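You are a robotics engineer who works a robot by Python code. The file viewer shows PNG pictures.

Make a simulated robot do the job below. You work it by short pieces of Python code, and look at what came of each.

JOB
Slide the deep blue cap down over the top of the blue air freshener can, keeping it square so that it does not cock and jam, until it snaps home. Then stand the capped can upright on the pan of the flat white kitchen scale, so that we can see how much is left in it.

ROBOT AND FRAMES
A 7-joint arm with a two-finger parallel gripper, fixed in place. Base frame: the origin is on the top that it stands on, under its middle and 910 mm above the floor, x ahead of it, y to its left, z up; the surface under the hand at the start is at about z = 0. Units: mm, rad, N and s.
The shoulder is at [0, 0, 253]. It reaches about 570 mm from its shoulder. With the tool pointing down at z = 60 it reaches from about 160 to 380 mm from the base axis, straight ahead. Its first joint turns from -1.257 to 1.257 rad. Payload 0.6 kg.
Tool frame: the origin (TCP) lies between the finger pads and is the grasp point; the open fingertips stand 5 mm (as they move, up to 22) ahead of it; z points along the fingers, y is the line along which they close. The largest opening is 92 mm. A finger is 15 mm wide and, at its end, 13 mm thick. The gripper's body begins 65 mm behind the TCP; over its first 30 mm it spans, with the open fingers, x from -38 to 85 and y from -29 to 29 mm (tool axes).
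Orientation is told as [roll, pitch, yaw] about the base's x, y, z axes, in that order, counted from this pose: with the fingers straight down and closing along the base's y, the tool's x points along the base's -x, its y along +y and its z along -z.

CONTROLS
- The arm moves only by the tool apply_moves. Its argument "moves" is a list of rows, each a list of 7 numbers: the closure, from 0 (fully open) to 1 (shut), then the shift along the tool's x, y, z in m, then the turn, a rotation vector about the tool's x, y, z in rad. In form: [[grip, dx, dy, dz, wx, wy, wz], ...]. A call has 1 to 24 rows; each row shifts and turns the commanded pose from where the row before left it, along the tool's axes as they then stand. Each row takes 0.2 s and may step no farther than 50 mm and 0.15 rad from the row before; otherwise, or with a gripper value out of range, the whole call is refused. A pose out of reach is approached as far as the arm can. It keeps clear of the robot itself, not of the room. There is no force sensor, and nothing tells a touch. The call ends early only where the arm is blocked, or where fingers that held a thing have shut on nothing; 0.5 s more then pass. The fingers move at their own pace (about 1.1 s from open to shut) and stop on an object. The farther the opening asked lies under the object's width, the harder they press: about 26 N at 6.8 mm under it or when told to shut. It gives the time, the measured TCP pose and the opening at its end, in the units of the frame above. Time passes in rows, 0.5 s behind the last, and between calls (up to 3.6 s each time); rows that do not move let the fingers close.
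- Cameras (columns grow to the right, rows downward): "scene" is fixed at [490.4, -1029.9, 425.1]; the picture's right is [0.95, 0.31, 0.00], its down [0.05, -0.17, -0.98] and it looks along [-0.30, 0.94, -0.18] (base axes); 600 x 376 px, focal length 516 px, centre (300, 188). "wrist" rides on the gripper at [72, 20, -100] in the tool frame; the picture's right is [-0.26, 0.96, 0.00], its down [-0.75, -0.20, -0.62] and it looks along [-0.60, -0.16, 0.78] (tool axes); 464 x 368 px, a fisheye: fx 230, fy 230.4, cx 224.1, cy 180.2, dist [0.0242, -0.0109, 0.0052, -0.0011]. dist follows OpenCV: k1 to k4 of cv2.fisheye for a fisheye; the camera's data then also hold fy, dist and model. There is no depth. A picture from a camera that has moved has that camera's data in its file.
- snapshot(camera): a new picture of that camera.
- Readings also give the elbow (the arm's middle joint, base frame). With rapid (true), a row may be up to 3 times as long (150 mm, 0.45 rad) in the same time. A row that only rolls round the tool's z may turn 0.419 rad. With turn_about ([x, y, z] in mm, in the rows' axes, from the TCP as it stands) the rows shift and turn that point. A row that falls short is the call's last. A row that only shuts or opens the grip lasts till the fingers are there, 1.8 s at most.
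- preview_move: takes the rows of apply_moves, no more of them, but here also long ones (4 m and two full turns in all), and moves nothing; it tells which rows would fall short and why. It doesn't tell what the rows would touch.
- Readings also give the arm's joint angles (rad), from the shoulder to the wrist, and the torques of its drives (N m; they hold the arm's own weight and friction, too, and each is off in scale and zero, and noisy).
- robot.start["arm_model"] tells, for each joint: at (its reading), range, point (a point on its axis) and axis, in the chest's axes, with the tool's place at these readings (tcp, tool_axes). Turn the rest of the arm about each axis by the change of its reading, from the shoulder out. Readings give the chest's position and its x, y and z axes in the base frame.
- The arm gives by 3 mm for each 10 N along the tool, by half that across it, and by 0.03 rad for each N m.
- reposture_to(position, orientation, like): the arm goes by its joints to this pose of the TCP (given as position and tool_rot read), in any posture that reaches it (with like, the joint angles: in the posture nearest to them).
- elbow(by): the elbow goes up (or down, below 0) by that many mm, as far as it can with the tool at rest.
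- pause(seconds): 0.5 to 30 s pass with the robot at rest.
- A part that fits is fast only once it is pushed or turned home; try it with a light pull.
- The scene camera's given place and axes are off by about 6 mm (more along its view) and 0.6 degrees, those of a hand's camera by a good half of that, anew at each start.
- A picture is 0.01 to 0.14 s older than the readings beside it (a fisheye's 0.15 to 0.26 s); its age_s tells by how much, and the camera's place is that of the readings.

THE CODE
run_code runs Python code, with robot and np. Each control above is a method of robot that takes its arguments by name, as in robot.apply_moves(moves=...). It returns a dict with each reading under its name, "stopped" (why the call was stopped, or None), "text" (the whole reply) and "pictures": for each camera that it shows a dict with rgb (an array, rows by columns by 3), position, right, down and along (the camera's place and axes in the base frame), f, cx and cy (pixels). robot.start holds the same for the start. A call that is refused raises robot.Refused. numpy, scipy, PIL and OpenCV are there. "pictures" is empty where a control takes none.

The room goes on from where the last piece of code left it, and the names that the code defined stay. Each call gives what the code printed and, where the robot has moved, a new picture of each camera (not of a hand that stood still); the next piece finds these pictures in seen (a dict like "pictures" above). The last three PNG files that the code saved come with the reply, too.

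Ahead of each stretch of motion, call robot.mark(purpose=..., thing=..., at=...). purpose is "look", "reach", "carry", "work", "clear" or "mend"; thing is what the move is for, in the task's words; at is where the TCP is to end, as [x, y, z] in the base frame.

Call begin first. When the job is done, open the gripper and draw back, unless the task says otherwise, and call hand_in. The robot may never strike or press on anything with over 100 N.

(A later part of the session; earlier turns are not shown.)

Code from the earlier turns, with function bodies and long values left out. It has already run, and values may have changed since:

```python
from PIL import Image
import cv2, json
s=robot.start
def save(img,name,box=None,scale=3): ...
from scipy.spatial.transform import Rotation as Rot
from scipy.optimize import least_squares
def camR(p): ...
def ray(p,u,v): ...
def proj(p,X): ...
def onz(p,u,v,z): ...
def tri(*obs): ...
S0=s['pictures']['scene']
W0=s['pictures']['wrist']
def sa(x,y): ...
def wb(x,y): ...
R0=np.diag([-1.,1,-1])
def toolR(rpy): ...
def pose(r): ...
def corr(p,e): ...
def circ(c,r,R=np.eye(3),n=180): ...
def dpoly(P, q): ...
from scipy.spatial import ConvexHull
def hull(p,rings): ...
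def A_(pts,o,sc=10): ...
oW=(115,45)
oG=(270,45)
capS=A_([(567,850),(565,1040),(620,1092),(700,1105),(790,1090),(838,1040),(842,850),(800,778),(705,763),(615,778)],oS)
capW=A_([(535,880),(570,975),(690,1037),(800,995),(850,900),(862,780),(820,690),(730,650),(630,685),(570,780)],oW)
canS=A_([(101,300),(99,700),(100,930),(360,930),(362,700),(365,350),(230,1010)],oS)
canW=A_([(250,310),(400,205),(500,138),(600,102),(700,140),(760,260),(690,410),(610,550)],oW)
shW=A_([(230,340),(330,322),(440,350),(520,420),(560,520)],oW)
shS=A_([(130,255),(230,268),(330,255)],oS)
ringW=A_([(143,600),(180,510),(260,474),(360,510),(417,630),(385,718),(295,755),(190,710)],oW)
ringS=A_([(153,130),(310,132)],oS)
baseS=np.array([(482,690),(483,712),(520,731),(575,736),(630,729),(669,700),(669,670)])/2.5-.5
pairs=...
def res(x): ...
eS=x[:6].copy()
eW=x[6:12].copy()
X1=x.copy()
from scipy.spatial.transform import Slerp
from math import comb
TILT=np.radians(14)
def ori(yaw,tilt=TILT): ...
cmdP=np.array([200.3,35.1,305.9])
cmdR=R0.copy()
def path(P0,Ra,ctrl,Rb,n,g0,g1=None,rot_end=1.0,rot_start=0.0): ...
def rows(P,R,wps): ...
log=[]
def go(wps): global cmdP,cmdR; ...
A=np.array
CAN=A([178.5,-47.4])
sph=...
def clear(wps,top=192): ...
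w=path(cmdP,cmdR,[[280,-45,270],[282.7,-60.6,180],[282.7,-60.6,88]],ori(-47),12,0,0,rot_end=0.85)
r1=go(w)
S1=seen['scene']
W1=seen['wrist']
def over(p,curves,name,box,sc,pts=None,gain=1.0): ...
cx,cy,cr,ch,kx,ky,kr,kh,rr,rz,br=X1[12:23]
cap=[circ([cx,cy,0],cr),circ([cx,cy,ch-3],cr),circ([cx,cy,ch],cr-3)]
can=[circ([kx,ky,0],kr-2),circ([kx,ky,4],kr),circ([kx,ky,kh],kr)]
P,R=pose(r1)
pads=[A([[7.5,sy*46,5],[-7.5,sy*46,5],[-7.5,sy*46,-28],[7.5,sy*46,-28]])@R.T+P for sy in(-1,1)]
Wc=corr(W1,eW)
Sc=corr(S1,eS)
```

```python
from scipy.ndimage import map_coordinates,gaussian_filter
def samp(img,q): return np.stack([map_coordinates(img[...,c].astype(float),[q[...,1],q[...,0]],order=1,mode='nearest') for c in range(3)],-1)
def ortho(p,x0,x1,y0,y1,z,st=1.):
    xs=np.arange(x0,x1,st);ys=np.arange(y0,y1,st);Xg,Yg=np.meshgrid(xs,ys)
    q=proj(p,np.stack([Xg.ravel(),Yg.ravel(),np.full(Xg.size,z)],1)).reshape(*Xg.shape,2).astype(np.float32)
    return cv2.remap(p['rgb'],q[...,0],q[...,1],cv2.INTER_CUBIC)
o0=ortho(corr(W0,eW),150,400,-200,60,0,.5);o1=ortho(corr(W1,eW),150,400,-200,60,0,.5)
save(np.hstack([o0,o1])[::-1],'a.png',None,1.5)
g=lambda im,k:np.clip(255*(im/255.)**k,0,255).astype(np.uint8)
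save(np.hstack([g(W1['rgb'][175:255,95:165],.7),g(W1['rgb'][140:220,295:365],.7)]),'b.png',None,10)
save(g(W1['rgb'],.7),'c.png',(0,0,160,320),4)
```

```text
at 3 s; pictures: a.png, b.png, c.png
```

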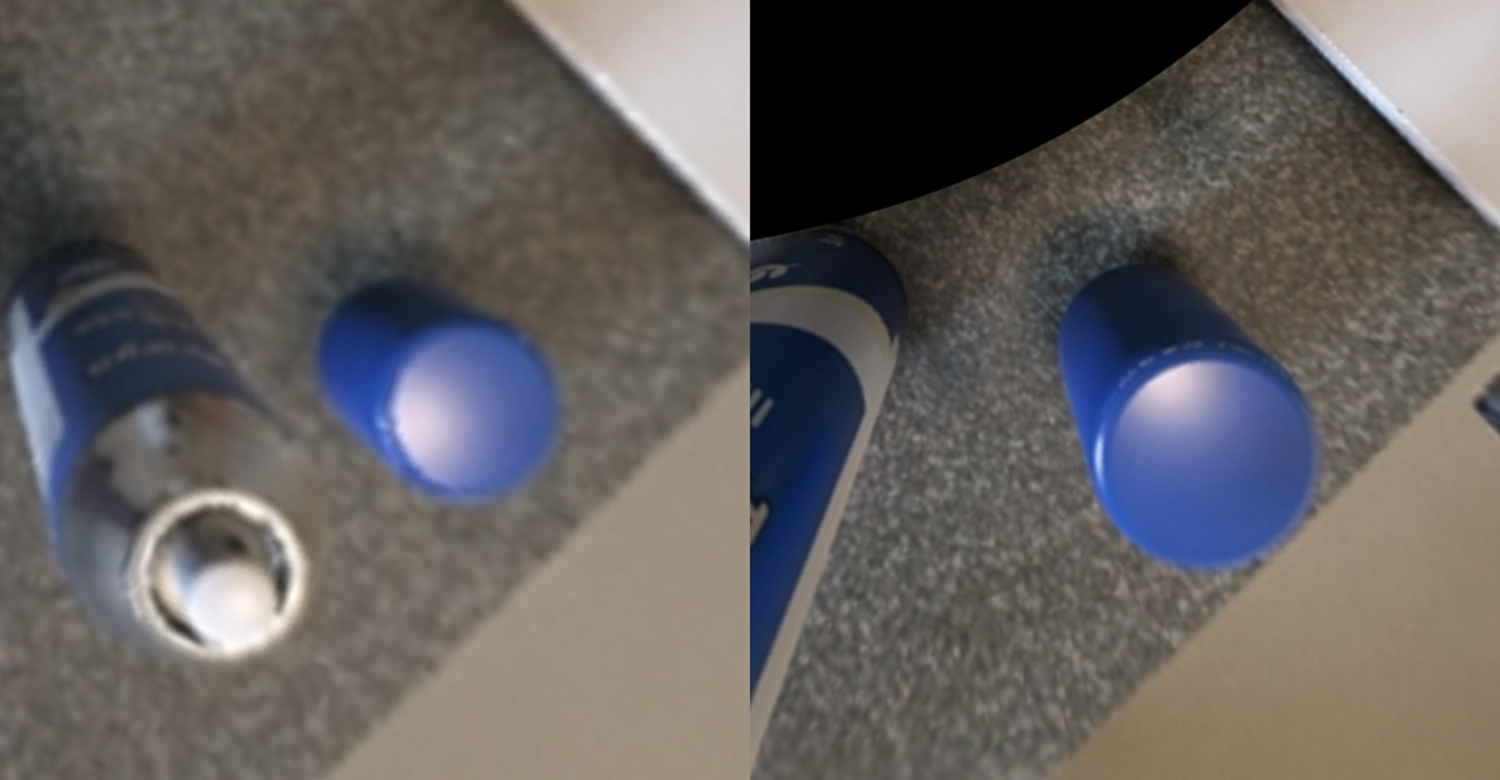

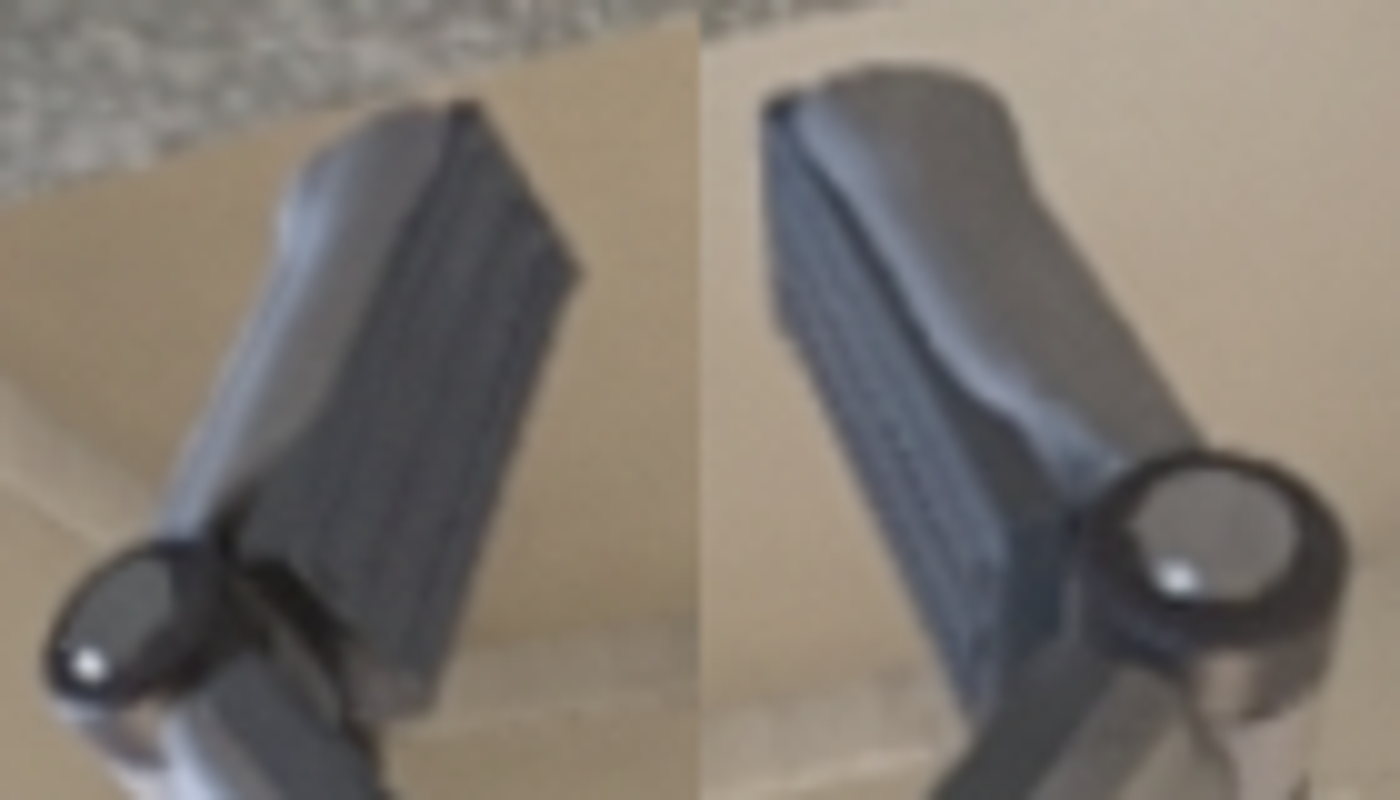

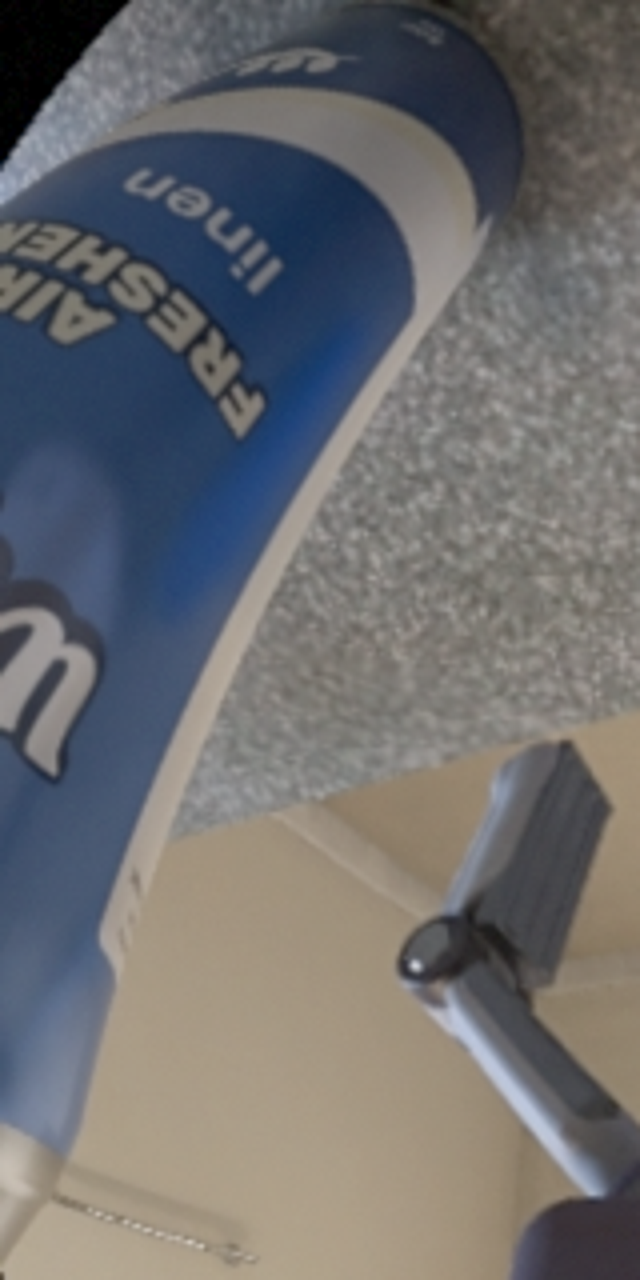

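```python
def rays(p,q):
    q=np.atleast_2d(q)
    if p.get('model')=='fisheye':
        x=(q[:,0]-p['cx'])/p['f'];y=(q[:,1]-p['cy'])/p['fy'];td=np.hypot(x,y);t=td.copy();k=p['dist']
        for _ in range(12): t=td/(1+k[0]*t**2+k[1]*t**4+k[2]*t**6+k[3]*t**8)
        d=np.stack([np.sin(t)*x/td,np.sin(t)*y/td,np.cos(t)],1)
    else: d=np.stack([(q[:,0]-p['cx'])/p['f'],(q[:,1]-p['cy'])/p['f'],np.ones(len(q))],1)
    d=d@camR(p).T;return d/np.linalg.norm(d,axis=1)[:,None]
def sil(p,rings,q):
    # signed px distance of points q to the outline of the convex hull of rings (virtual pinhole aimed at the body)
    X=np.vstack(rings)-p['position'];U=X/np.linalg.norm(X,axis=1)[:,None];a=U.mean(0);a/=np.linalg.norm(a)
    b=np.cross(a,p['down']);b/=np.linalg.norm(b);c=np.cross(a,b);M=np.stack([b,c,a],1)
    V=X@M;V=V[:,:2]/V[:,2:];D=rays(p,q)@M;Q=D[:,:2]/D[:,2:]
    return dpoly(V[ConvexHull(V).vertices]*p['f'],Q*p['f'])*D[:,2]
capW1=A_([(139,760),(160,570),(190,380),(290,210),(420,140),(540,122),(680,155),(820,280),(880,440),(930,610),(960,740),(930,880),(840,990),(700,1070),(540,1097),(380,1070),(240,990),(165,880)],(165,50))
topW1=A_([(560,538),(400,575),(720,572),(290,650),(830,645)],(165,50))
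topW0=A_([(690,790),(600,820),(560,890),(780,820),(825,900)],oW)
canW1=A_([(400,3),(470,33),(515,100),(522,160),(470,260),(380,400),(290,565),(215,735),(160,880),(105,1030),(80,1130),(120,130),(40,185)],(0,0),4)
padW=np.vstack([A_([(472,100),(582,270),(432,712)],(95,175)),A_([(762-700,100),(778-700,325),(968-700,722),(1003-700,530)],(295,140))])
pivW=np.vstack([A_([(118,615)],(95,175)),A_([(1213-700,532)],(295,140))])
P1,R1=pose(r1);P0,R0m=pose(s)
def edge_pts(p,a,b,n,half,feat):
    a=A(a,float);b=A(b,float);t=np.linspace(0,1,n)[:,None];q=a+(b-a)*t;d=(b-a)/np.linalg.norm(b-a);nn=A([-d[1],d[0]])
    return q,nn
save(np.hstack([cv2.resize(W1['rgb'][70:130,384:464],None,fx=8,fy=8,interpolation=cv2.INTER_CUBIC),cv2.resize(W0['rgb'][165:205,240:290],None,fx=12,fy=12,interpolation=cv2.INTER_CUBIC)]),'a.png',None,1)
save(S1['rgb'],'b.png',(400,270,470,300),16)
def capR(x,c=None,R=np.eye(3)):
    cr,ch,tr=x;c=A(c,float);z=R[:,2];f=cr-tr
    return [circ(c,cr,R),circ(c+z*(ch-f),cr,R),circ(c+z*(ch-.5*f),cr-.134*f,R),circ(c+z*(ch-.134*f),cr-.5*f,R),circ(c+z*ch,tr,R)]
def res(x,show=False):
    Sc=corr(S0,x[:6]);Wc=corr(corr(W0,x[23:29]),x[6:12]);Wd=corr(corr(W1,x[29:35]),x[6:12]);We=corr(W1,x[6:12]);cx,cy,cr,ch,kx,ky,kr,kh,rr,rz,br=x[12:23]
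    tr,pw,py,pz0,pz1,vx,vy,vz=x[35:43]
    r=[x[:3]/[4,4,8],x[3:6]/.008,x[6:9]/[2,2,3.5],x[9:12]/.005,x[23:35]/A([.4,.4,.4,.0015,.0015,.0015]*2)]
    cap=capR((cr,ch,tr),[cx,cy,0])
    can=[circ([kx,ky,0],kr-2),circ([kx,ky,4],kr),circ([kx,ky,kh],kr)]
    r+=[sil(Sc,cap,capS)/.4,sil(Wc,cap,capW)/.4,sil(Sc,can,canS)/.4,sil(Wc,can,canW)/.6,sil(Wd,cap,capW1)/.4,sil(Wd,can,canW1)/.6,sil(Wd,cap[-1:],topW1)/.5,sil(Wc,cap[-1:],topW0)/.5]
    r+=[sil(Wc,can[2:],shW)/.6,sil(Sc,can[2:],shS)/.5]
    ring=[circ([kx,ky,rz],rr)];r+=[sil(Wc,ring,ringW)/.4,sil(Sc,ring,ringS)/.5]
    r+=[sil(Sc,[circ([0,0,0],br),circ([0,0,45],br)],baseS)/.8]
    r+=[(proj(Sc,[[200.5,34.9+46,300.8],[200.5,34.9-56,300.8]])-A_([(555,1045),(425,1090)],oG)).ravel()/.8]
    pad=A([[pw,-py,pz0],[-pw,-py,pz0],[-pw,-py,pz1],[pw,py,pz0],[-pw,py,pz0],[-pw,py,pz1],[pw,py,pz1]])
    r+=[(proj(We,pad@R1.T+P1)-padW).ravel()/.7,A([(pw-7.5)/1,(py-46)/.3,(pz0-5)/.7])]
    r+=[(proj(We,A([[vx,-vy,vz],[vx,vy,vz]])@R1.T+P1)-pivW).ravel()/.7,(proj(Sc,A([[-vx,-vy,vz],[-vx,vy,vz]])@R1.T+P1)-A_([(408,497),(846,437)],(275,195),9)).ravel()/.4]
    for i,(a,b) in enumerate(pairs):
        X=x[43+3*i:46+3*i];r+=[(proj(Sc,X)[0]-a)/.5,(proj(Wc,X)[0]-b)/.5]
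        if i==0: r+=[(proj(Wd,X)[0]-[453,94.3])/1]
        if i==2: r+=[(proj(Wd,X)[0]-[419,99])/1]
    r+=[(X[:2]-[kx,ky])/.3]
    if show:
        for k in r: print(np.round(k,1))
    return np.concatenate(r)
x0=np.r_[X1[:23],np.zeros(12),23,7.5,46,5,-28,9,56,-33,X1[23:]]
f=least_squares(res,x0,x_scale='jac',loss='soft_l1');x=f.x;sd=np.sqrt(np.diag(np.linalg.inv(f.jac.T@f.jac)))
res(x,True)
print(f.cost,len(f.fun));print(x[:6],x[6:12],sd[6:12]);print('cap',x[12:16],sd[12:16]);print('can',x[16:23],sd[16:23]);print(x[35:43]);print(x[43:].reshape(-1,3))
X2=x.copy()
```

```text
[2.4 0.1 0. ]
[-0.9  0.  -0.3]
[ 1.4 -2.2  0.1]
[-0.1  0.9 -0.5]
[-0.1 -1.1 -0.4  0.3  0.2  0.2  0.1  1.8 -0.2 -0.8 -0.2 -0.2]
[ 0.2  0.   0.4  0.4 -0.5  1.1  1.   1.8  0.9 -0.2]
[ 0.9  0.3  0.8 -0.7  0.2 -1.6 -0.4  0.6 -0.1  0.8]
[ 0.3  1.1  1.  -0.2 -0.1  0.1 -0.4]
[0.9 0.5 0.2 0.9 0.8 1.2 0.4 0.7]
[-0.2  0.6 -0.  -0.2 -0.   0.6  0.  -0.6  0.2 -0.2 -0.2 -0.3 -0.4  0.7  0.5 -0.1 -0.6 -1.2]
[ 1.   0.8 -0.1 -0.4 -1.7 -0.5  0.7  2.3  2.3 -1.4 -1.9 -0.5 -1.1]
[ 1.3  0.4 -0.1 -0.6 -0.8]
[-0.  -0.7 -0.2  1.4  1.6]
[-0.4 -0.8 -0.4 -0.3 -0.8]
[0.4 0.6 0. ]
[-1.  -0.3  0.5 -0.2 -0.5  0.8  0.8 -0.4]
[1.  0.1]
[-1.1 -0.6 -0.5  0.2  1.1  0.5  0.6]
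[-0.9 -0.3 -1.   0.5]
[ 0.3  0.2 -0.8 -0.3  1.4 -0.   0.4 -0.3  0.3 -2.6 -0.2  4.1 -3.9 -0.2]
[-0.4  2.9 -1.8]
[ 0.4  0.2  0.1 -0.2]
[ 0.2  0.2  0.4 -0.6]
[-0.1  0.1]
[0.3 0.1]
[-0.2  0.1]
[-0.4  0.3]
[0.2 0.3]
[ 0.2 -0.4]
[0.2 0.2]
[-0.7 -0.2]
[ 0.1 -0. ]
[-0. -0.]
[ 0.2 -0.1]
[-0.1 -0.2]
[ 0.5 -0. ]
[-0.1 -0.1]
[-0. -0.]
46.0203048673763 184
[ 9.563  0.432  0.031 -0.007  0.    -0.002] [ 2.838 -4.391  0.229 -0.     0.005 -0.003] [0.549 0.651 0.943 0.003 0.004 0.002]
cap [283.193 -55.619  27.178  51.702] [0.553 0.918 0.188 0.482]
can [179.374 -43.48   27.149 159.958  15.546 181.103  85.419] [0.551 0.673 0.184 0.854 0.203 1.101 1.26 ]
[ 22.629   7.122  46.863   3.752 -30.726   8.713  55.812 -35.394]
[[480.709  90.878  19.288]
 [314.424 262.2    55.926]
 [442.064  52.21   18.337]
 [317.77  175.177  17.93 ]
 [357.325  71.229  17.89 ]
 [179.361 -43.485 191.616]]
at 3 s; pictures: a.png, b.png
```

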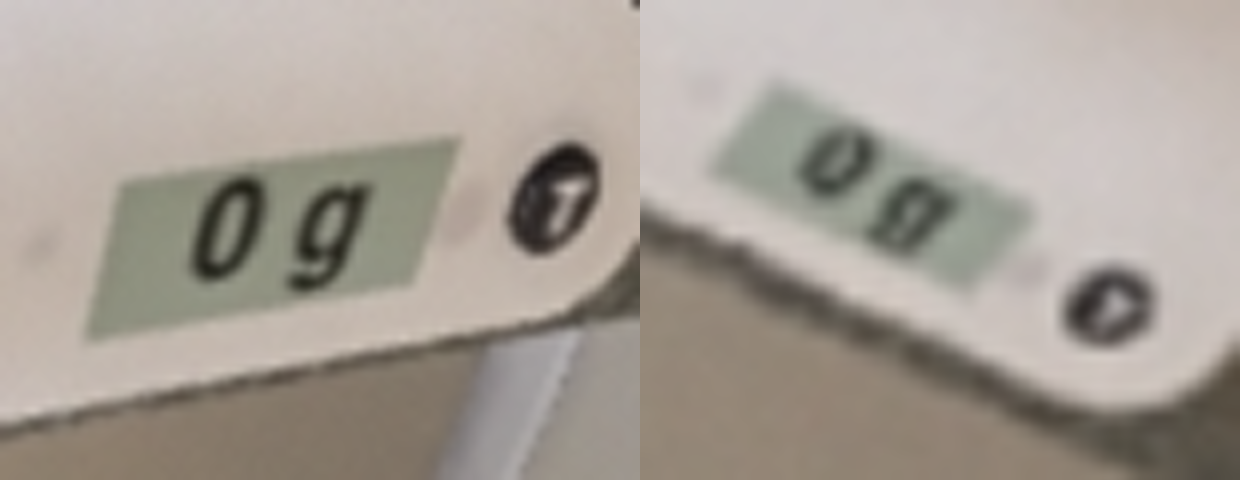

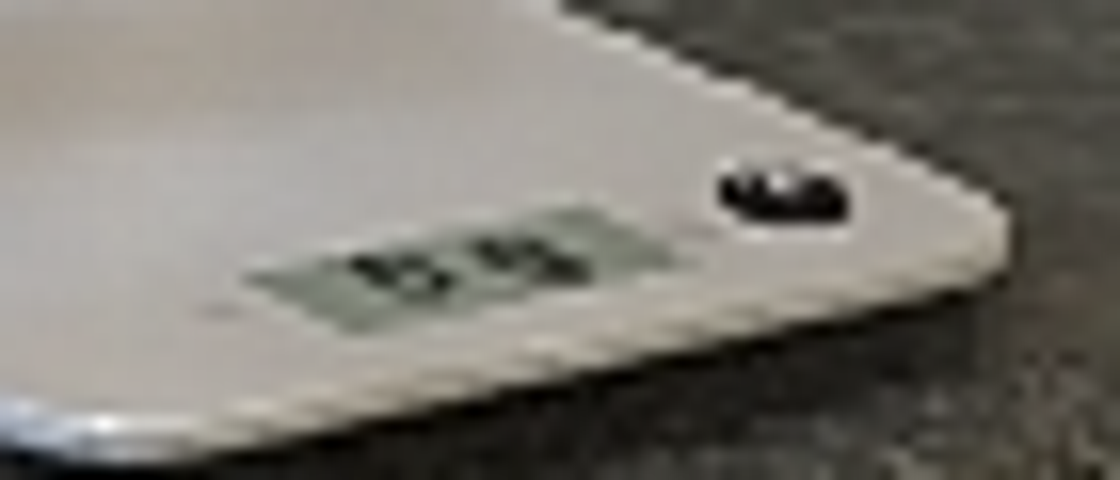

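```python
print(R0m.T@(W0['position']-P0),R1.T@(W1['position']-P1))
print(R0m.T@camR(W0));print(R1.T@camR(W1))
Mc=Rot.from_matrix(R0.T@camR(W0)).as_matrix();mc=A([72,20,-100.])
def toolfrom(p):
    R=Rot.from_matrix(camR(p)@Mc.T).as_matrix();return p['position']-R@mc,R
print(toolfrom(W0)[0],toolfrom(W1)[0],Rot.from_matrix(toolfrom(W1)[1]@R0.T).as_euler('xyz'))
q=robot.snapshot(camera='wrist');print(q['text']);print(toolfrom(q['pictures']['wrist'])[0])
print(np.abs(q['pictures']['wrist']['rgb'].astype(float)-W1['rgb']).mean())
a=cv2.cvtColor(W1['rgb'],cv2.COLOR_RGB2GRAY)[10:140,130:340].astype(np.float32);b=cv2.cvtColor(q['pictures']['wrist']['rgb'],cv2.COLOR_RGB2GRAY)[10:140,130:340].astype(np.float32)
print(cv2.phaseCorrelate(a,b))
```

```text
[ 72.5   19.9  -99.62] [  74.14    19.212 -101.312]
[[-0.264 -0.752 -0.604]
 [ 0.965 -0.206 -0.164]
 [-0.001 -0.625  0.78 ]]
[[-0.265 -0.753 -0.603]
 [ 0.964 -0.207 -0.165]
 [-0.    -0.625  0.781]]
[200.   34.9 305.4] [280.493 -57.95   88.054] [ 0.001 -0.243 -0.819]
taken
[280.493 -57.95   88.054]
8.075499359695153
((0.003005122834522922, 0.5143844717658226), 0.9888342733082294)
at 3 s; pictures: none, as the robot has not moved
```

```python
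am=s['arm_model']
def fk(q):
    R=np.eye(3);t=np.zeros(3)
    for i in range(7):
        ax=A(am['axis'][i]);ax=ax/np.linalg.norm(ax);p=A(am['point'][i]);Ri=Rot.from_rotvec(ax*(q[i]-am['at'][i])).as_matrix()
        t=t+R@(p-Ri@p);R=R@Ri
    return R@A(am['tcp'])+t+[0,0,253],R@A(am['tool_axes']).T
print(q.keys())
rp=robot.pause(seconds=0.5);print(rp['text'])
for r in (s,r1,rp):
    P,R=fk(r['joint angles']);print(P,Rot.from_matrix(R@R0.T).as_euler('xyz'))
q2=robot.snapshot(camera='wrist')['pictures']['wrist'];print(toolfrom(q2)[0])
G=lambda p:cv2.cvtColor(p['rgb'],cv2.COLOR_RGB2GRAY)[10:138,130:330].astype(np.float32)
print(cv2.phaseCorrelate(G(W1),G(q2)),cv2.phaseCorrelate(G(W1),G(q['pictures']['wrist'])))
```

```text
dict_keys(['stopped', 'text', 'taken', 'pictures'])
time_s: 3.4
position: [282.8, -59.1, 87.6]
tool_rot: [0.0, -0.244, -0.818]
opening: 92.1
joint angles: [-0.375, 0.648, -0.663, 1.923, -0.258, 0.466, 0.815]
joint torques: [-0.03, -3.16, -0.96, -1.04, 0.18, -0.09, 0.01]
elbow: [124.1, 35.0, 394.9]
chest position: [0.9, 1.9, 253.2]
chest axes: [[1.0, 0.0, 0.0], [0.0, 1.0, 0.0], [0.0, 0.0, 1.0]]
[200.53   35.136 305.955] [ 0.    -0.002 -0.001]
[282.674 -60.209  87.737] [ 0.001 -0.245 -0.82 ]
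[282.469 -59.945  87.88 ] [ 0.001 -0.244 -0.818]
[280.455 -57.879  88.219]
((-0.12515319320726803, 0.9149864762192408), 0.9339359423518181) ((-0.0023915350815570946, -0.005832374470941204), 0.9755802583694458)
at 3 s; pictures: scene, wrist
```

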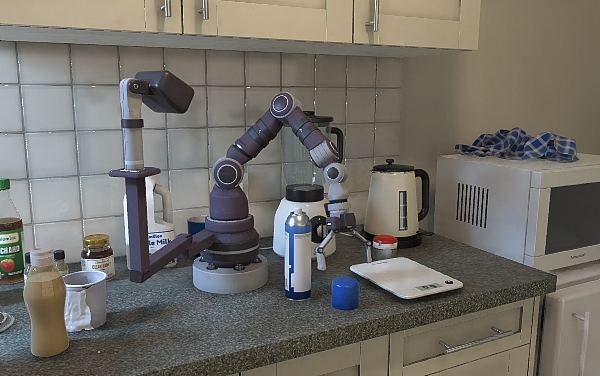

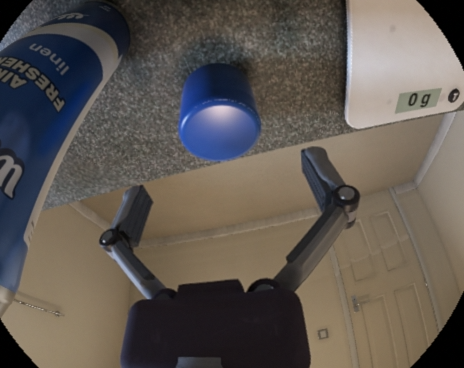

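```python
def cam_at(p,P,R):
    q=dict(p);q['position']=P+R@mc;q['right'],q['down'],q['along']=(R@Mc).T;q['P']=P;q['R']=R;return q
def best(rs,Pc,Rc):
    F=[fk(r['joint angles']) for r in rs]
    P=np.mean([f[0] for f in F]+[Pc],0)*.85+.15*A(rs[-1]['position'])
    R=Rot.from_matrix([f[1] for f in F]+[Rc,toolR(rs[-1]['tool_rot'])]).mean().as_matrix();return P,R
V0=cam_at(W0,*best([s],A([200.3,35.1,305.9]),R0));V1=cam_at(seen['wrist'],*best([rp],cmdP,cmdR));S1=seen['scene']
print(V0['P'],V1['P'])
def refine(p,q,nrm,half=2.5,out=3.):
    # sub-pixel edge: half-way crossing between inside and outside colours
    img=p['rgb'].astype(float);o=[];ok=[]
    t=np.arange(-out-1,out+1.01,.1)
    for a,n in zip(q,nrm):
        tg=A([-n[1],n[0]]);pr=np.mean([samp(img,a+np.outer(t,n)+k*tg) for k in(-1.5,-.5,.5,1.5)],0)
        ci=pr[t<-out+.5].mean(0);co=pr[t>out-.5].mean(0);d=co-ci;L=np.linalg.norm(d)
        u=(pr-ci)@d/(L*L+1e-9);k=np.where((u[:-1]<.5)&(u[1:]>=.5)&(np.abs(t[:-1])<half))[0]
        if len(k)==0 or L<25: o.append(a);ok.append(False);continue
        k=k[np.argmin(np.abs(t[k]))];o.append(a+n*(t[k]+.1*(.5-u[k])/(u[k+1]-u[k])));ok.append(True)
    return A(o),A(ok)
def outline(p,rings,step=3.):
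    X=np.vstack(rings)-p['position'];U=X/np.linalg.norm(X,axis=1)[:,None];a=U.mean(0);a/=np.linalg.norm(a)
    b=np.cross(a,p['down']);b/=np.linalg.norm(b);c=np.cross(a,b);M=np.stack([b,c,a],1)
    V=X@M;V=V[:,:2]/V[:,2:];H=V[ConvexHull(V).vertices];H=np.vstack([H,H[:1]])
    L=np.r_[0,np.cumsum(np.linalg.norm(np.diff(H,axis=0),axis=1))];u=np.linspace(0,L[-1],3000)
    H=np.stack([np.interp(u,L,H[:,0]),np.interp(u,L,H[:,1]),np.ones(len(u))],1)
    Q=proj(p,p['position']+100*H@M.T);L=np.r_[0,np.cumsum(np.linalg.norm(np.diff(Q,axis=0),axis=1))];u=np.arange(0,L[-1],step)
    Q=np.stack([np.interp(u,L,Q[:,0]),np.interp(u,L,Q[:,1])],1);T=np.roll(Q,-1,0)-np.roll(Q,1,0);N=np.stack([T[:,1],-T[:,0]],1);N/=np.linalg.norm(N,axis=1)[:,None]
    if ((Q-Q.mean(0))*N).sum()<0:N=-N
    return Q,N
sh=A([-.12,.9])
disp1=A_([(120,183),(462,136),(412,285),(83,342)],(384,70),8)+sh
disp0=A_([(772-640,80),(1035-640,205),(968-640,298),(708-640,172)],(240,165),12)
dispS=A_([(240,275),(580,203),(688,262),(350,335)],(400,270),16)
D=dict(capS=capS,capW0=capW,capW1=capW1+sh,canW1=canW1+sh,topW1=topW1+sh,canS=canS,canW0=canW)
def cams(x): return corr(S0,x[:6]),corr(corr(V0,x[23:29]),x[6:12]),corr(corr(V1,x[29:35]),x[6:12])
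def canR(kx,ky,kr,kh,z=0): return [circ([kx,ky,z],kr-2),circ([kx,ky,z+4],kr),circ([kx,ky,z+kh],kr)]
def res(x,show=False):
    Sc,Wc,Wd=cams(x);We=corr(V1,x[6:12]);cx,cy,cr,ch,kx,ky,kr,kh,rr,rz,br=x[12:23];P1,R1=V1['P'],V1['R']
    tr,pw,py,pz0,pz1,vx,vy,vz=x[35:43]
    r=[x[:3]/[4,4,8],x[3:6]/.008,x[6:9]/[2.5,2.5,3.5],x[9:12]/.005,x[23:35]/A([.4,.4,.4,.0015,.0015,.0015]*2)]
    cap=capR((cr,ch,tr),[cx,cy,0]);can=canR(kx,ky,kr,kh)
    r+=[sil(Sc,cap,D['capS'])/.4,sil(Wc,cap,D['capW0'])/.4,sil(Sc,can,D['canS'])/.4,sil(Wc,can,D['canW0'])/.6,sil(Wd,cap,D['capW1'])/.4,sil(Wd,can,D['canW1'])/.6,sil(Wd,cap[-1:],D['topW1'])/.5,sil(Wc,cap[-1:],topW0)/.5]
    r+=[sil(Wc,can[2:],shW)/.6,sil(Sc,can[2:],shS)/.5]
    ring=[circ([kx,ky,rz],rr)];r+=[sil(Wc,ring,ringW)/.4,sil(Sc,ring,ringS)/.5]
    r+=[sil(Sc,[circ([0,0,0],br),circ([0,0,45],br)],baseS)/.8]
    r+=[(proj(Sc,[[200.5,34.9+46,301.8],[200.5,34.9-56,300.8]])-A_([(555,1045),(425,1090)],oG)).ravel()/.8]
    pad=A([[pw,-py,pz0],[-pw,-py,pz0],[-pw,-py,pz1],[pw,py,pz0],[-pw,py,pz0],[-pw,py,pz1],[pw,py,pz1]])
    r+=[((proj(We,pad@R1.T+P1)-padW)/A([.7,.7,1.5,.7,1,3,3])[:,None]).ravel(),A([(pw-7.5)/1,(py-46)/.5,(pz0-5)/1])]
    r+=[(proj(We,A([[vx,-vy,vz],[vx,vy,vz]])@R1.T+P1)-pivW).ravel()/.7,(proj(Sc,A([[-vx,-vy,vz],[-vx,vy,vz]])@R1.T+P1)-A_([(408,497),(846,437)],(275,195),9)).ravel()/.4]
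    for i,(a,b) in enumerate(pairs):
        X=x[43+3*i:46+3*i];r+=[np.r_[(proj(Sc,X)[0]-a)/.5,(proj(Wc,X)[0]-b)/.5]]
    r+=[(X[:2]-[kx,ky])/.3]
    X=np.c_[x[61:69].reshape(4,2),np.full(4,x[69])]
    r+=[(proj(Sc,X)-dispS).ravel()/.5,(proj(Wc,X)-disp0).ravel()/.4,(proj(Wd,X)-disp1).ravel()/.4]
    if show:
        for k in r: print(np.round(k,1) if len(k)<20 else ('n',len(k),k.mean().round(2),k.std().round(2)))
    return np.concatenate(r)
x=np.r_[X2,np.concatenate([onz(V0,*q,18)[:2] for q in disp0]),18]
def solve(res,x):
    f=least_squares(res,x,x_scale='jac',loss='soft_l1',max_nfev=25);return f.x,np.sqrt(np.diag(np.linalg.pinv(f.jac.T@f.jac))),f
for it in range(2):
    x,sd,f=solve(res,x)
    print(f.cost,len(f.fun));print(x[:6],x[6:12],sd[6:12]);print('cap',x[12:16],sd[12:16]);print('can',x[16:23],sd[16:23]);print(x[35:43],x[69])
    if it==0:
        Sc,Wc,Wd=cams(x);cap=capR((x[14],x[15],x[35]),[x[12],x[13],0]);can=canR(*x[16:20])
        for k,p,b,st in(('capS',Sc,cap,4),('capW0',Wc,cap,4),('capW1',Wd,cap,6),('canW1',Wd,can,8)):
            Q,N=outline(p,b,st);m=(Q[:,0]>25)&(Q[:,1]>4)&(Q[:,1]<(270 if k=='canW1' else 999));Q,ok=refine(p,Q[m],N[m]);D[k]=Q[ok]
res(x,True);X3=x.copy()
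Sc,Wc,Wd=cams(x);cap=capR((x[14],x[15],x[35]),[x[12],x[13],0]);can=canR(*x[16:20])
over(Wd,[outline(Wd,cap)[0],outline(Wd,can)[0]],'a.png',(0,0,300,320),4,np.vstack([D['capW1'],D['canW1']]),1.4)
```

```text
[200.428  35.086 305.908] [282.617 -60.096  87.889]
35.955125041489524 204
[ 5.054  0.076 -4.509 -0.007  0.004 -0.003] [ 1.795 -4.873 -1.909 -0.001  0.003 -0.003] [0.504 0.6   0.9   0.002 0.003 0.002]
cap [283.3   -57.442  27.333  51.849] [0.503 0.795 0.177 0.47 ]
can [178.775 -45.031  27.33  160.367  15.675 181.512  85.752] [0.494 0.631 0.177 0.846 0.201 1.045 1.024]
[ 22.866   7.326  46.491   3.01  -31.124   8.119  56.098 -35.193] 18.698326927362793
67.1501382535718 285
[ 7.439  0.361 -2.028 -0.007  0.001 -0.003] [ 1.573 -4.481 -1.521  0.002  0.004 -0.003] [0.496 0.51  0.82  0.002 0.003 0.002]
cap [282.81  -56.989  27.212  52.265] [0.45  0.7   0.133 0.361]
can [178.847 -45.005  27.178 160.458  15.656 181.469  85.381] [0.482 0.564 0.146 0.804 0.201 0.945 1.016]
[ 22.857   7.278  46.347   2.997 -31.088   8.264  55.703 -35.426] 19.099991686414988
[ 1.9  0.1 -0.3]
[-0.9  0.2 -0.4]
[ 0.6 -1.8 -0.4]
[ 0.4  0.8 -0.5]
[-0.   0.1  0.  -0.2  0.4  0.2 -0.2  0.1 -0.2  0.1 -0.3 -0.1]
('n', 27, np.float64(-0.18), np.float64(0.42))
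('n', 29, np.float64(-0.69), np.float64(1.33))
[ 0.1  0.8  0.7  0.1  0.1  0.2 -1.2]
[1.2 0.8 0.6 1.4 1.2 1.4 0.4 0.7]
('n', 45, np.float64(0.07), np.float64(1.38))
('n', 31, np.float64(-0.12), np.float64(0.7))
[ 1.3 -0.   0.1 -1.5 -0.5]
[ 0.1 -0.7 -0.3  1.4  1.5]
[-0.  -0.4  0.   0.1 -0.5]
[ 0.2  0.3 -0.2]
[-1.  -0.2  0.6 -0.2 -0.6  0.7  0.6 -0.5]
[1.  0.2]
[-0.5 -0.1 -0.4  0.2  0.9  0.2  0.2]
[-0.4 -0.4 -0.4  0.9]
[ 0.2 -0.  -0.5  0.3  0.8  0.1 -0.2 -0.3 -0.1 -1.2 -0.2  1.1 -1.1 -0.1]
[-0.2  0.7 -2. ]
[ 0.4  0.1  0.3 -0.1]
[ 0.6  0.2  0.3 -0.3]
[-0.3  0.2  0.2  0.3]
[-0.6  0.4  0.2  0.4]
[-0.1  0.1  0.   0.1]
[-0.1  0.1  0.   0.1]
[ 0.1 -0.  -0.  -0.1]
[ 0.5  0.1 -0.2  0. ]
[-0.1  0.1]
[-0.4  0.1 -0.3  0.   1.4 -0.2  0.4 -0.1]
[-0.2 -0.3  0.5  0.7 -1.3 -0.8 -1.7 -0.6]
[ 0.3  0.2 -0.3 -0.1  0.2 -0.2  0.4 -0.1]
at 3 s; pictures: a.png
```

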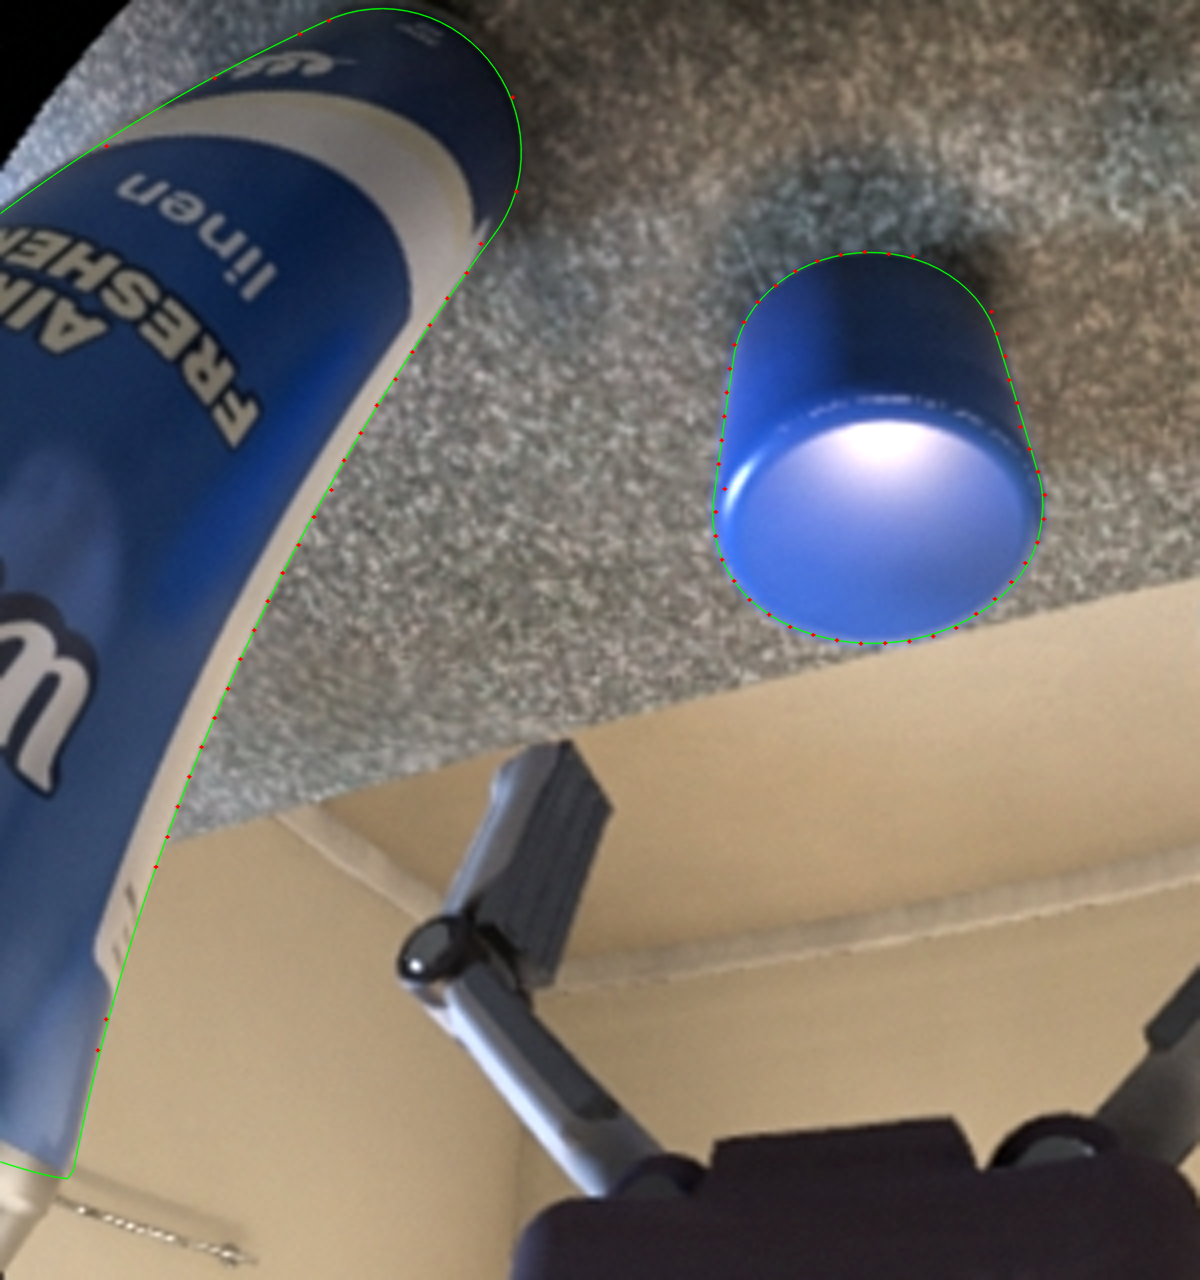

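```python
CAP=A([282.9,-57.2]);CAN=A([178.8,-45.0])
w=path(cmdP,cmdR,[[*CAP,65],[*CAP,28]],cmdR,6,0,0.2)
print(clear(w))
w.append((1.0,w[-1][1],w[-1][2]))
robot.mark(purpose='reach',thing='deep blue cap',at=[*CAP,28])
r2=go(w)
```

```text
[23.244 23.299 23.357 23.4   21.806 19.11 ]
time_s: 6.2
position: [281.7, -58.4, 28.4]
tool_rot: [-0.001, -0.244, -0.818]
opening: 57.0
joint angles: [-0.312, 0.89, -0.562, 1.894, -0.262, 0.25, 0.88]
joint torques: [-0.02, -3.25, -1.02, -0.86, 0.2, -0.08, 0.03]
elbow: [154.4, 38.3, 358.8]
joints allow a turn about the tool's z of: [2.269, -4.189]
chest position: [0.9, 1.9, 253.2]
chest axes: [[1.0, 0.0, 0.0], [0.0, 1.0, 0.0], [0.0, 0.0, 1.0]]
stopped None cmd [282.9 -57.2  28. ] [ 0.    -0.244 -0.82 ]
at 6 s; pictures: scene, wrist
```

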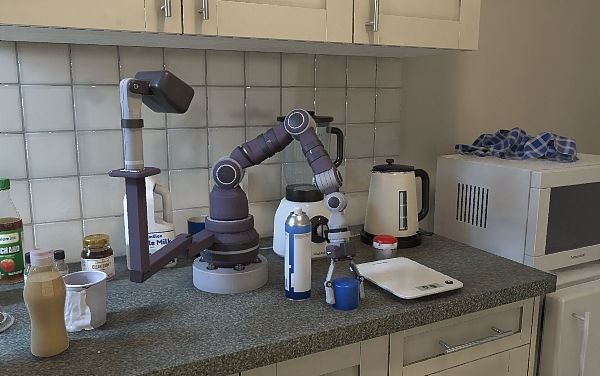

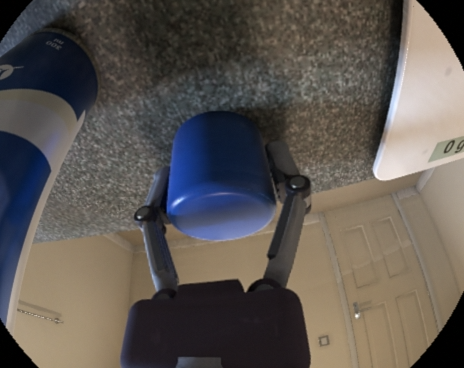

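```python
print(fk(r2['joint angles'])[0],toolfrom(seen['wrist'])[0])
V2=cam_at(seen['wrist'],*best([r2],cmdP,cmdR));S2=seen['scene']
x=X3;We=corr(V2,x[6:12]);Se=corr(S2,x[:6])
pads=[A([[7.3,sy*28.5,16.5],[-7.3,sy*28.5,16.5],[-7.3,sy*28.5,-17.5],[7.3,sy*28.5,-17.5]])@V2['R'].T+V2['P'] for sy in(-1,1)]
over(We,[outline(We,cap)[0],outline(We,can)[0],proj(We,cap[-1])]+[proj(We,c) for c in pads],'a.png',(120,90,330,270),6,None,1.6)
over(Se,[outline(Se,cap)[0],outline(Se,can)[0]]+[proj(Se,c) for c in pads],'b.png',(310,240,380,320),14,None,1.4)
save(g(V2['rgb'],.65),'c.png',(120,90,330,270),6)
```

```text
[282.709 -56.857  27.694] [280.643 -56.58   28.081]
at 6 s; pictures: a.png, b.png, c.png
```

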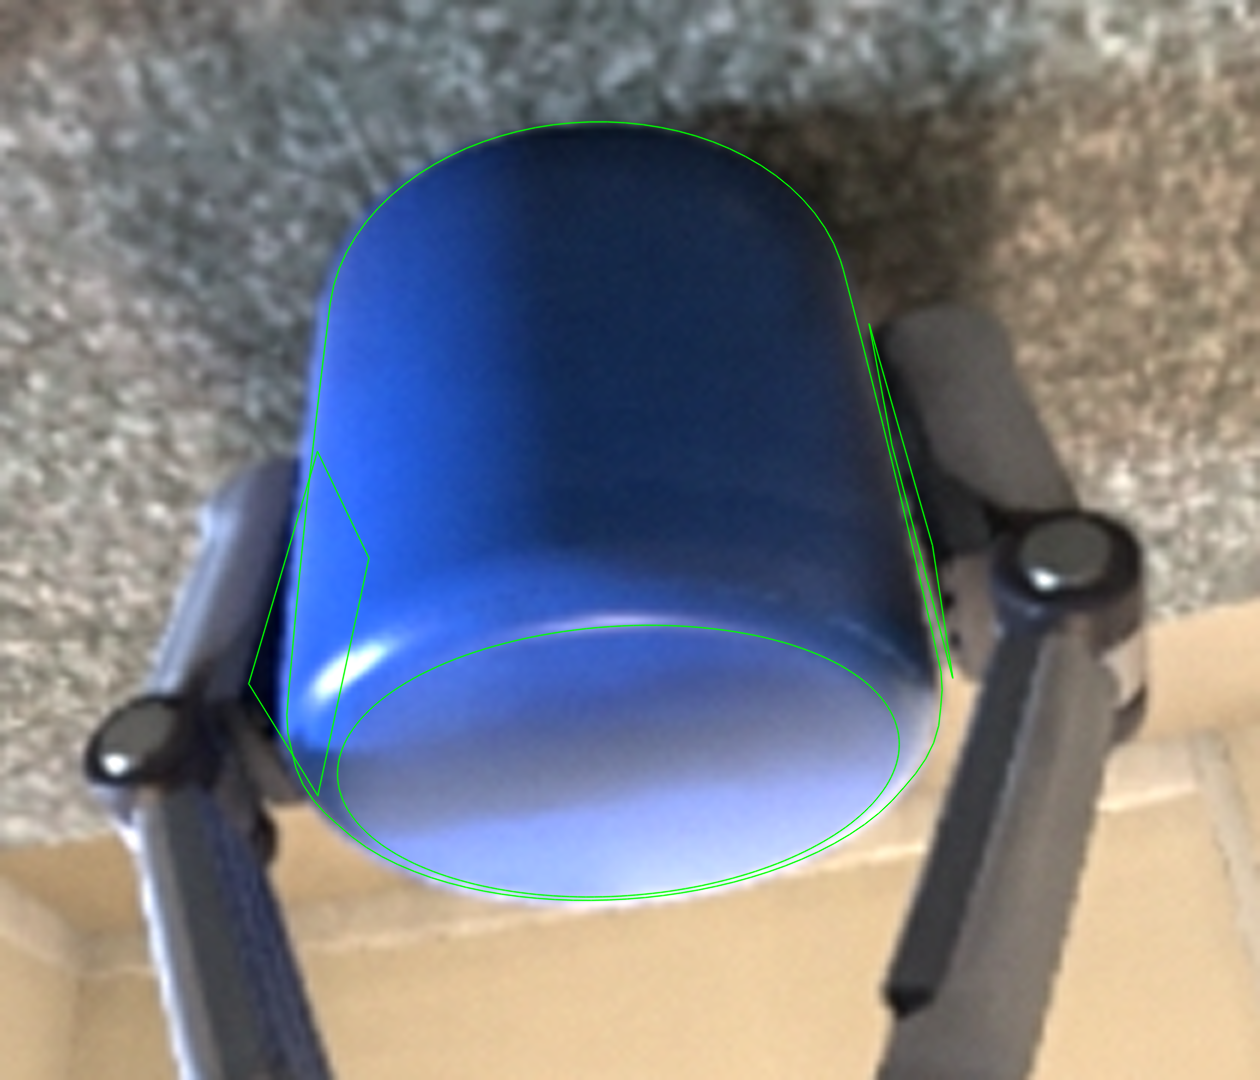

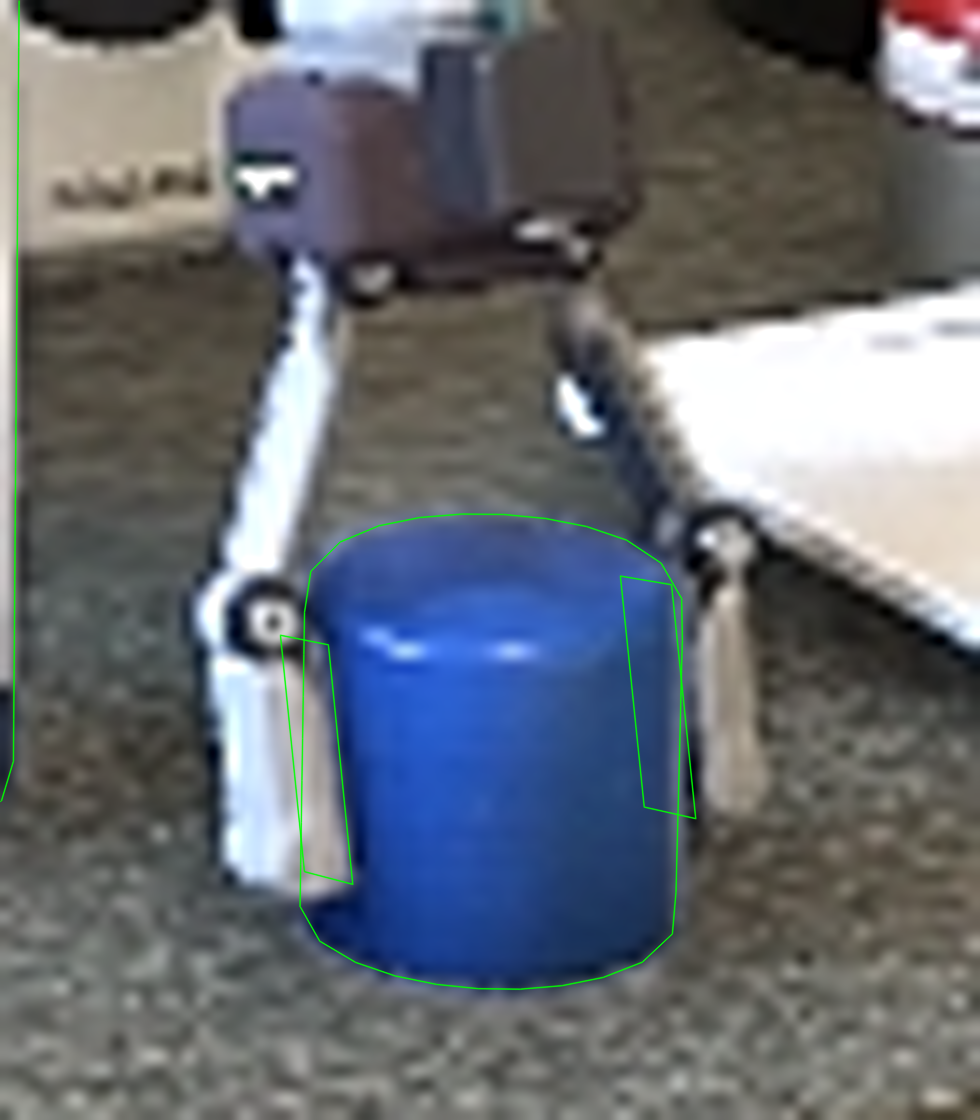

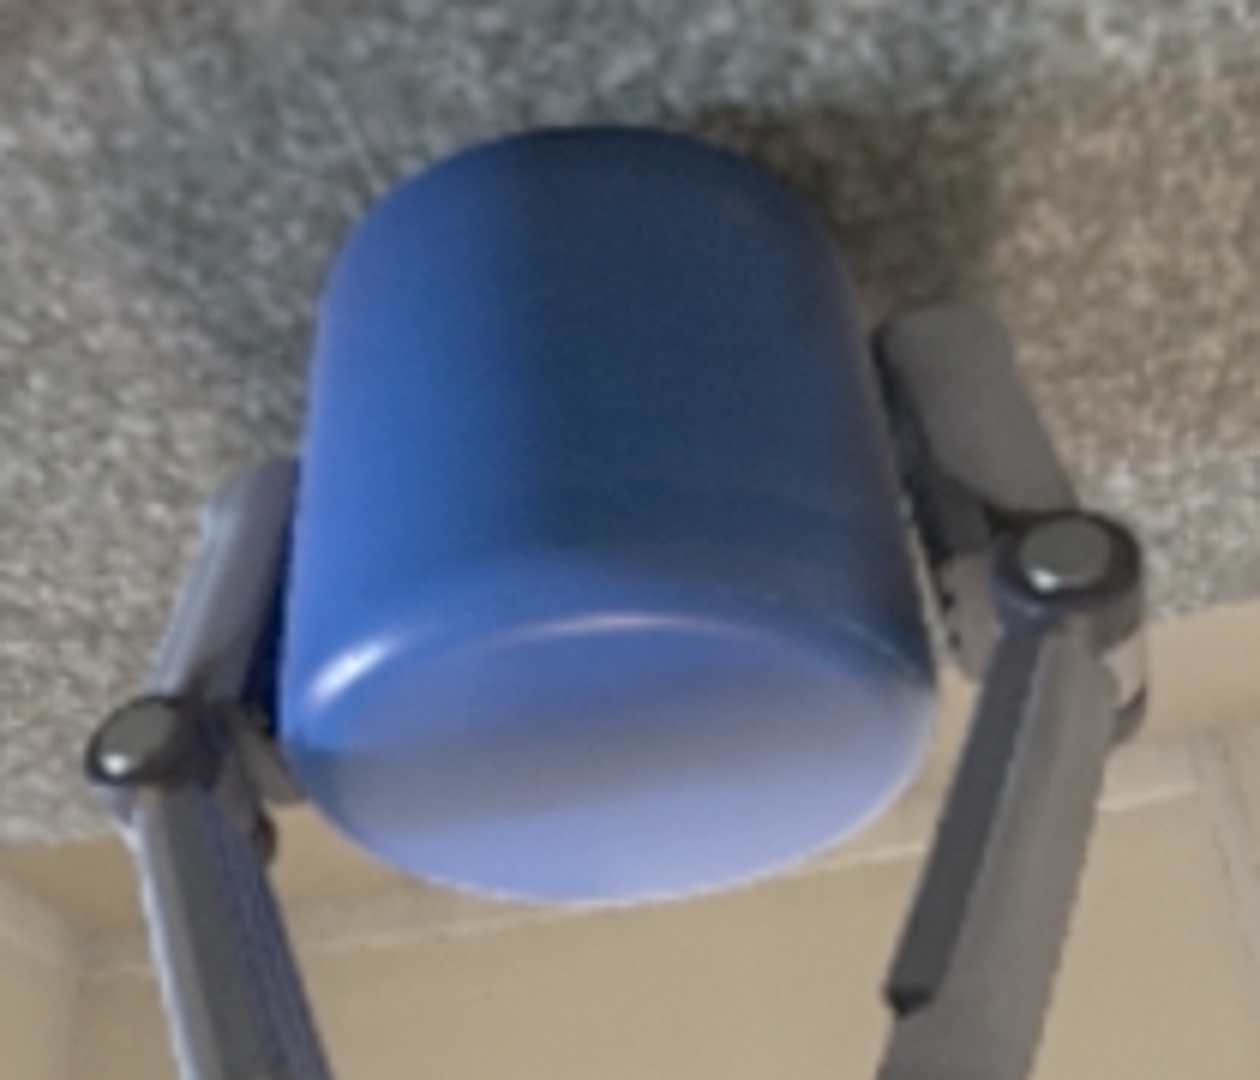

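```python
def capclear(wps):
    o=[]
    prof=[(27.5,160),(26,168),(22,176),(16,182),(8,192)]
    for g_,P,R in wps:
        d=np.linalg.norm(P[:2]-CAN);zb=P[2]-28;c=[]
        for r,z in prof:
            h=max(d-29-r,25-r-d,0);c.append(np.hypot(h,max(zb-z,0)))
        o.append(min(c))
    return A(o)
YAW=16
w=path(cmdP,cmdR,[[*CAP,150],[292,-58,290],[170,-44,265],[*CAN,260],[*CAN,222]],ori(YAW),20,1,1,rot_end=0.9,rot_start=0.22)
print(A([p for _,p,_ in w]).round(0).T);print(clear(w).round(0));print(capclear(w).round(0));print(A([[np.linalg.norm(r[1:4]),np.linalg.norm(r[4:])] for r in rows(cmdP,cmdR,w)]).T)
print(robot.preview_move(moves=rows(cmdP,cmdR,w))['text'])
```

```text
[[283. 283. 283. 282. 279. 274. 267. 257. 244. 231. 217. 205. 195. 188. 183. 180. 179. 179. 179. 179.]
 [-57. -57. -57. -57. -57. -56. -55. -54. -53. -51. -49. -48. -47. -46. -45. -45. -45. -45. -45. -45.]
 [ 42.  61.  84. 111. 140. 168. 193. 216. 233. 245. 253. 256. 256. 253. 248. 243. 237. 231. 226. 222.]]
[23. 23. 23. 22. 25. 29. 37. 41. 48. 55. 59. 61. 59. 56. 51. 47. 42. 37. 33. 29.]
[48. 48. 48. 47. 44. 40. 33. 30. 31. 30. 33. 36. 36. 34. 31. 28. 24. 20. 18. 15.]
[[0.014 0.019 0.024 0.027 0.029 0.028 0.027 0.024 0.021 0.018 0.015 0.013 0.01  0.008 0.007 0.006 0.006 0.006 0.005 0.004]
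 [0.    0.    0.    0.    0.    0.041 0.097 0.102 0.105 0.107 0.107 0.105 0.102 0.097 0.091 0.083 0.061 0.    0.    0.   ]]
every row is in reach
at 6 s; pictures: scene, wrist
```

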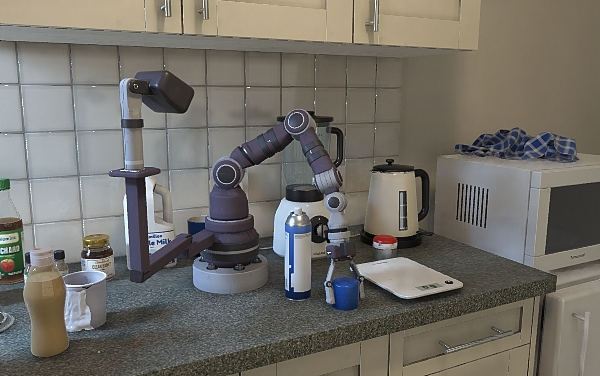

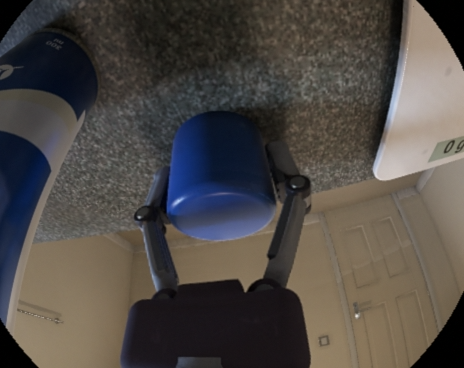

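```python
V2=cam_at(seen['wrist'],V2['P'],V2['R'])
w=path(cmdP,cmdR,[[*CAP,150],[290,-58,285],[*CAN,262],[*CAN,220]],ori(YAW),17,1,1,rot_end=0.95,rot_start=0.22)
print(A([p for _,p,_ in w]).round(0).T);print(clear(w).round(0));print(capclear(w).round(0))
assert clear(w).min()>18 and capclear(w).min()>12 and max(np.linalg.norm(r[4:]) for r in rows(cmdP,cmdR,w))<.149
w.append(w[-1])
robot.mark(purpose='carry',thing='deep blue cap',at=[*CAN,220])
r3=go(w)
print(fk(r3['joint angles'])[0])
save(g(seen['wrist']['rgb'],.7),'a.png',(120,0,330,270),4.5)
save(g(seen['scene']['rgb'],.8),'b.png',(255,160,335,245),12)
```

```text
[[283. 283. 283. 282. 280. 275. 268. 259. 247. 233. 219. 205. 194. 186. 181. 179. 179.]
 [-57. -57. -57. -57. -57. -56. -56. -54. -53. -51. -50. -48. -47. -46. -45. -45. -45.]
 [ 41.  60.  84. 112. 141. 169. 195. 217. 233. 243. 247. 247. 243. 237. 230. 224. 220.]]
[23. 23. 23. 22. 25. 35. 44. 48. 54. 58. 58. 52. 47. 41. 36. 31. 28.]
[48. 48. 48. 47. 45. 41. 35. 32. 33. 29. 28. 27. 23. 19. 18. 17. 13.]
time_s: 10.0
position: [177.5, -44.1, 220.8]
tool_rot: [-0.001, -0.245, 0.275]
opening: 57.0
joint angles: [-0.639, -0.489, -0.641, 2.232, 0.44, 1.023, -0.665]
joint torques: [-0.2, -0.63, 0.82, -1.31, -0.18, -0.17, 0.04]
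elbow: [-49.7, -53.9, 429.6]
joints allow a turn about the tool's z of: [3.84, -2.443]
chest position: [0.9, 1.9, 253.2]
chest axes: [[1.0, 0.0, 0.0], [0.0, 1.0, 0.0], [0.0, 0.0, 1.0]]
stopped None cmd [178.8 -45.  220. ] [ 0.    -0.244  0.279]
[177.935 -43.932 220.657]
at 10 s; pictures: scene, wrist, a.png, b.png
```

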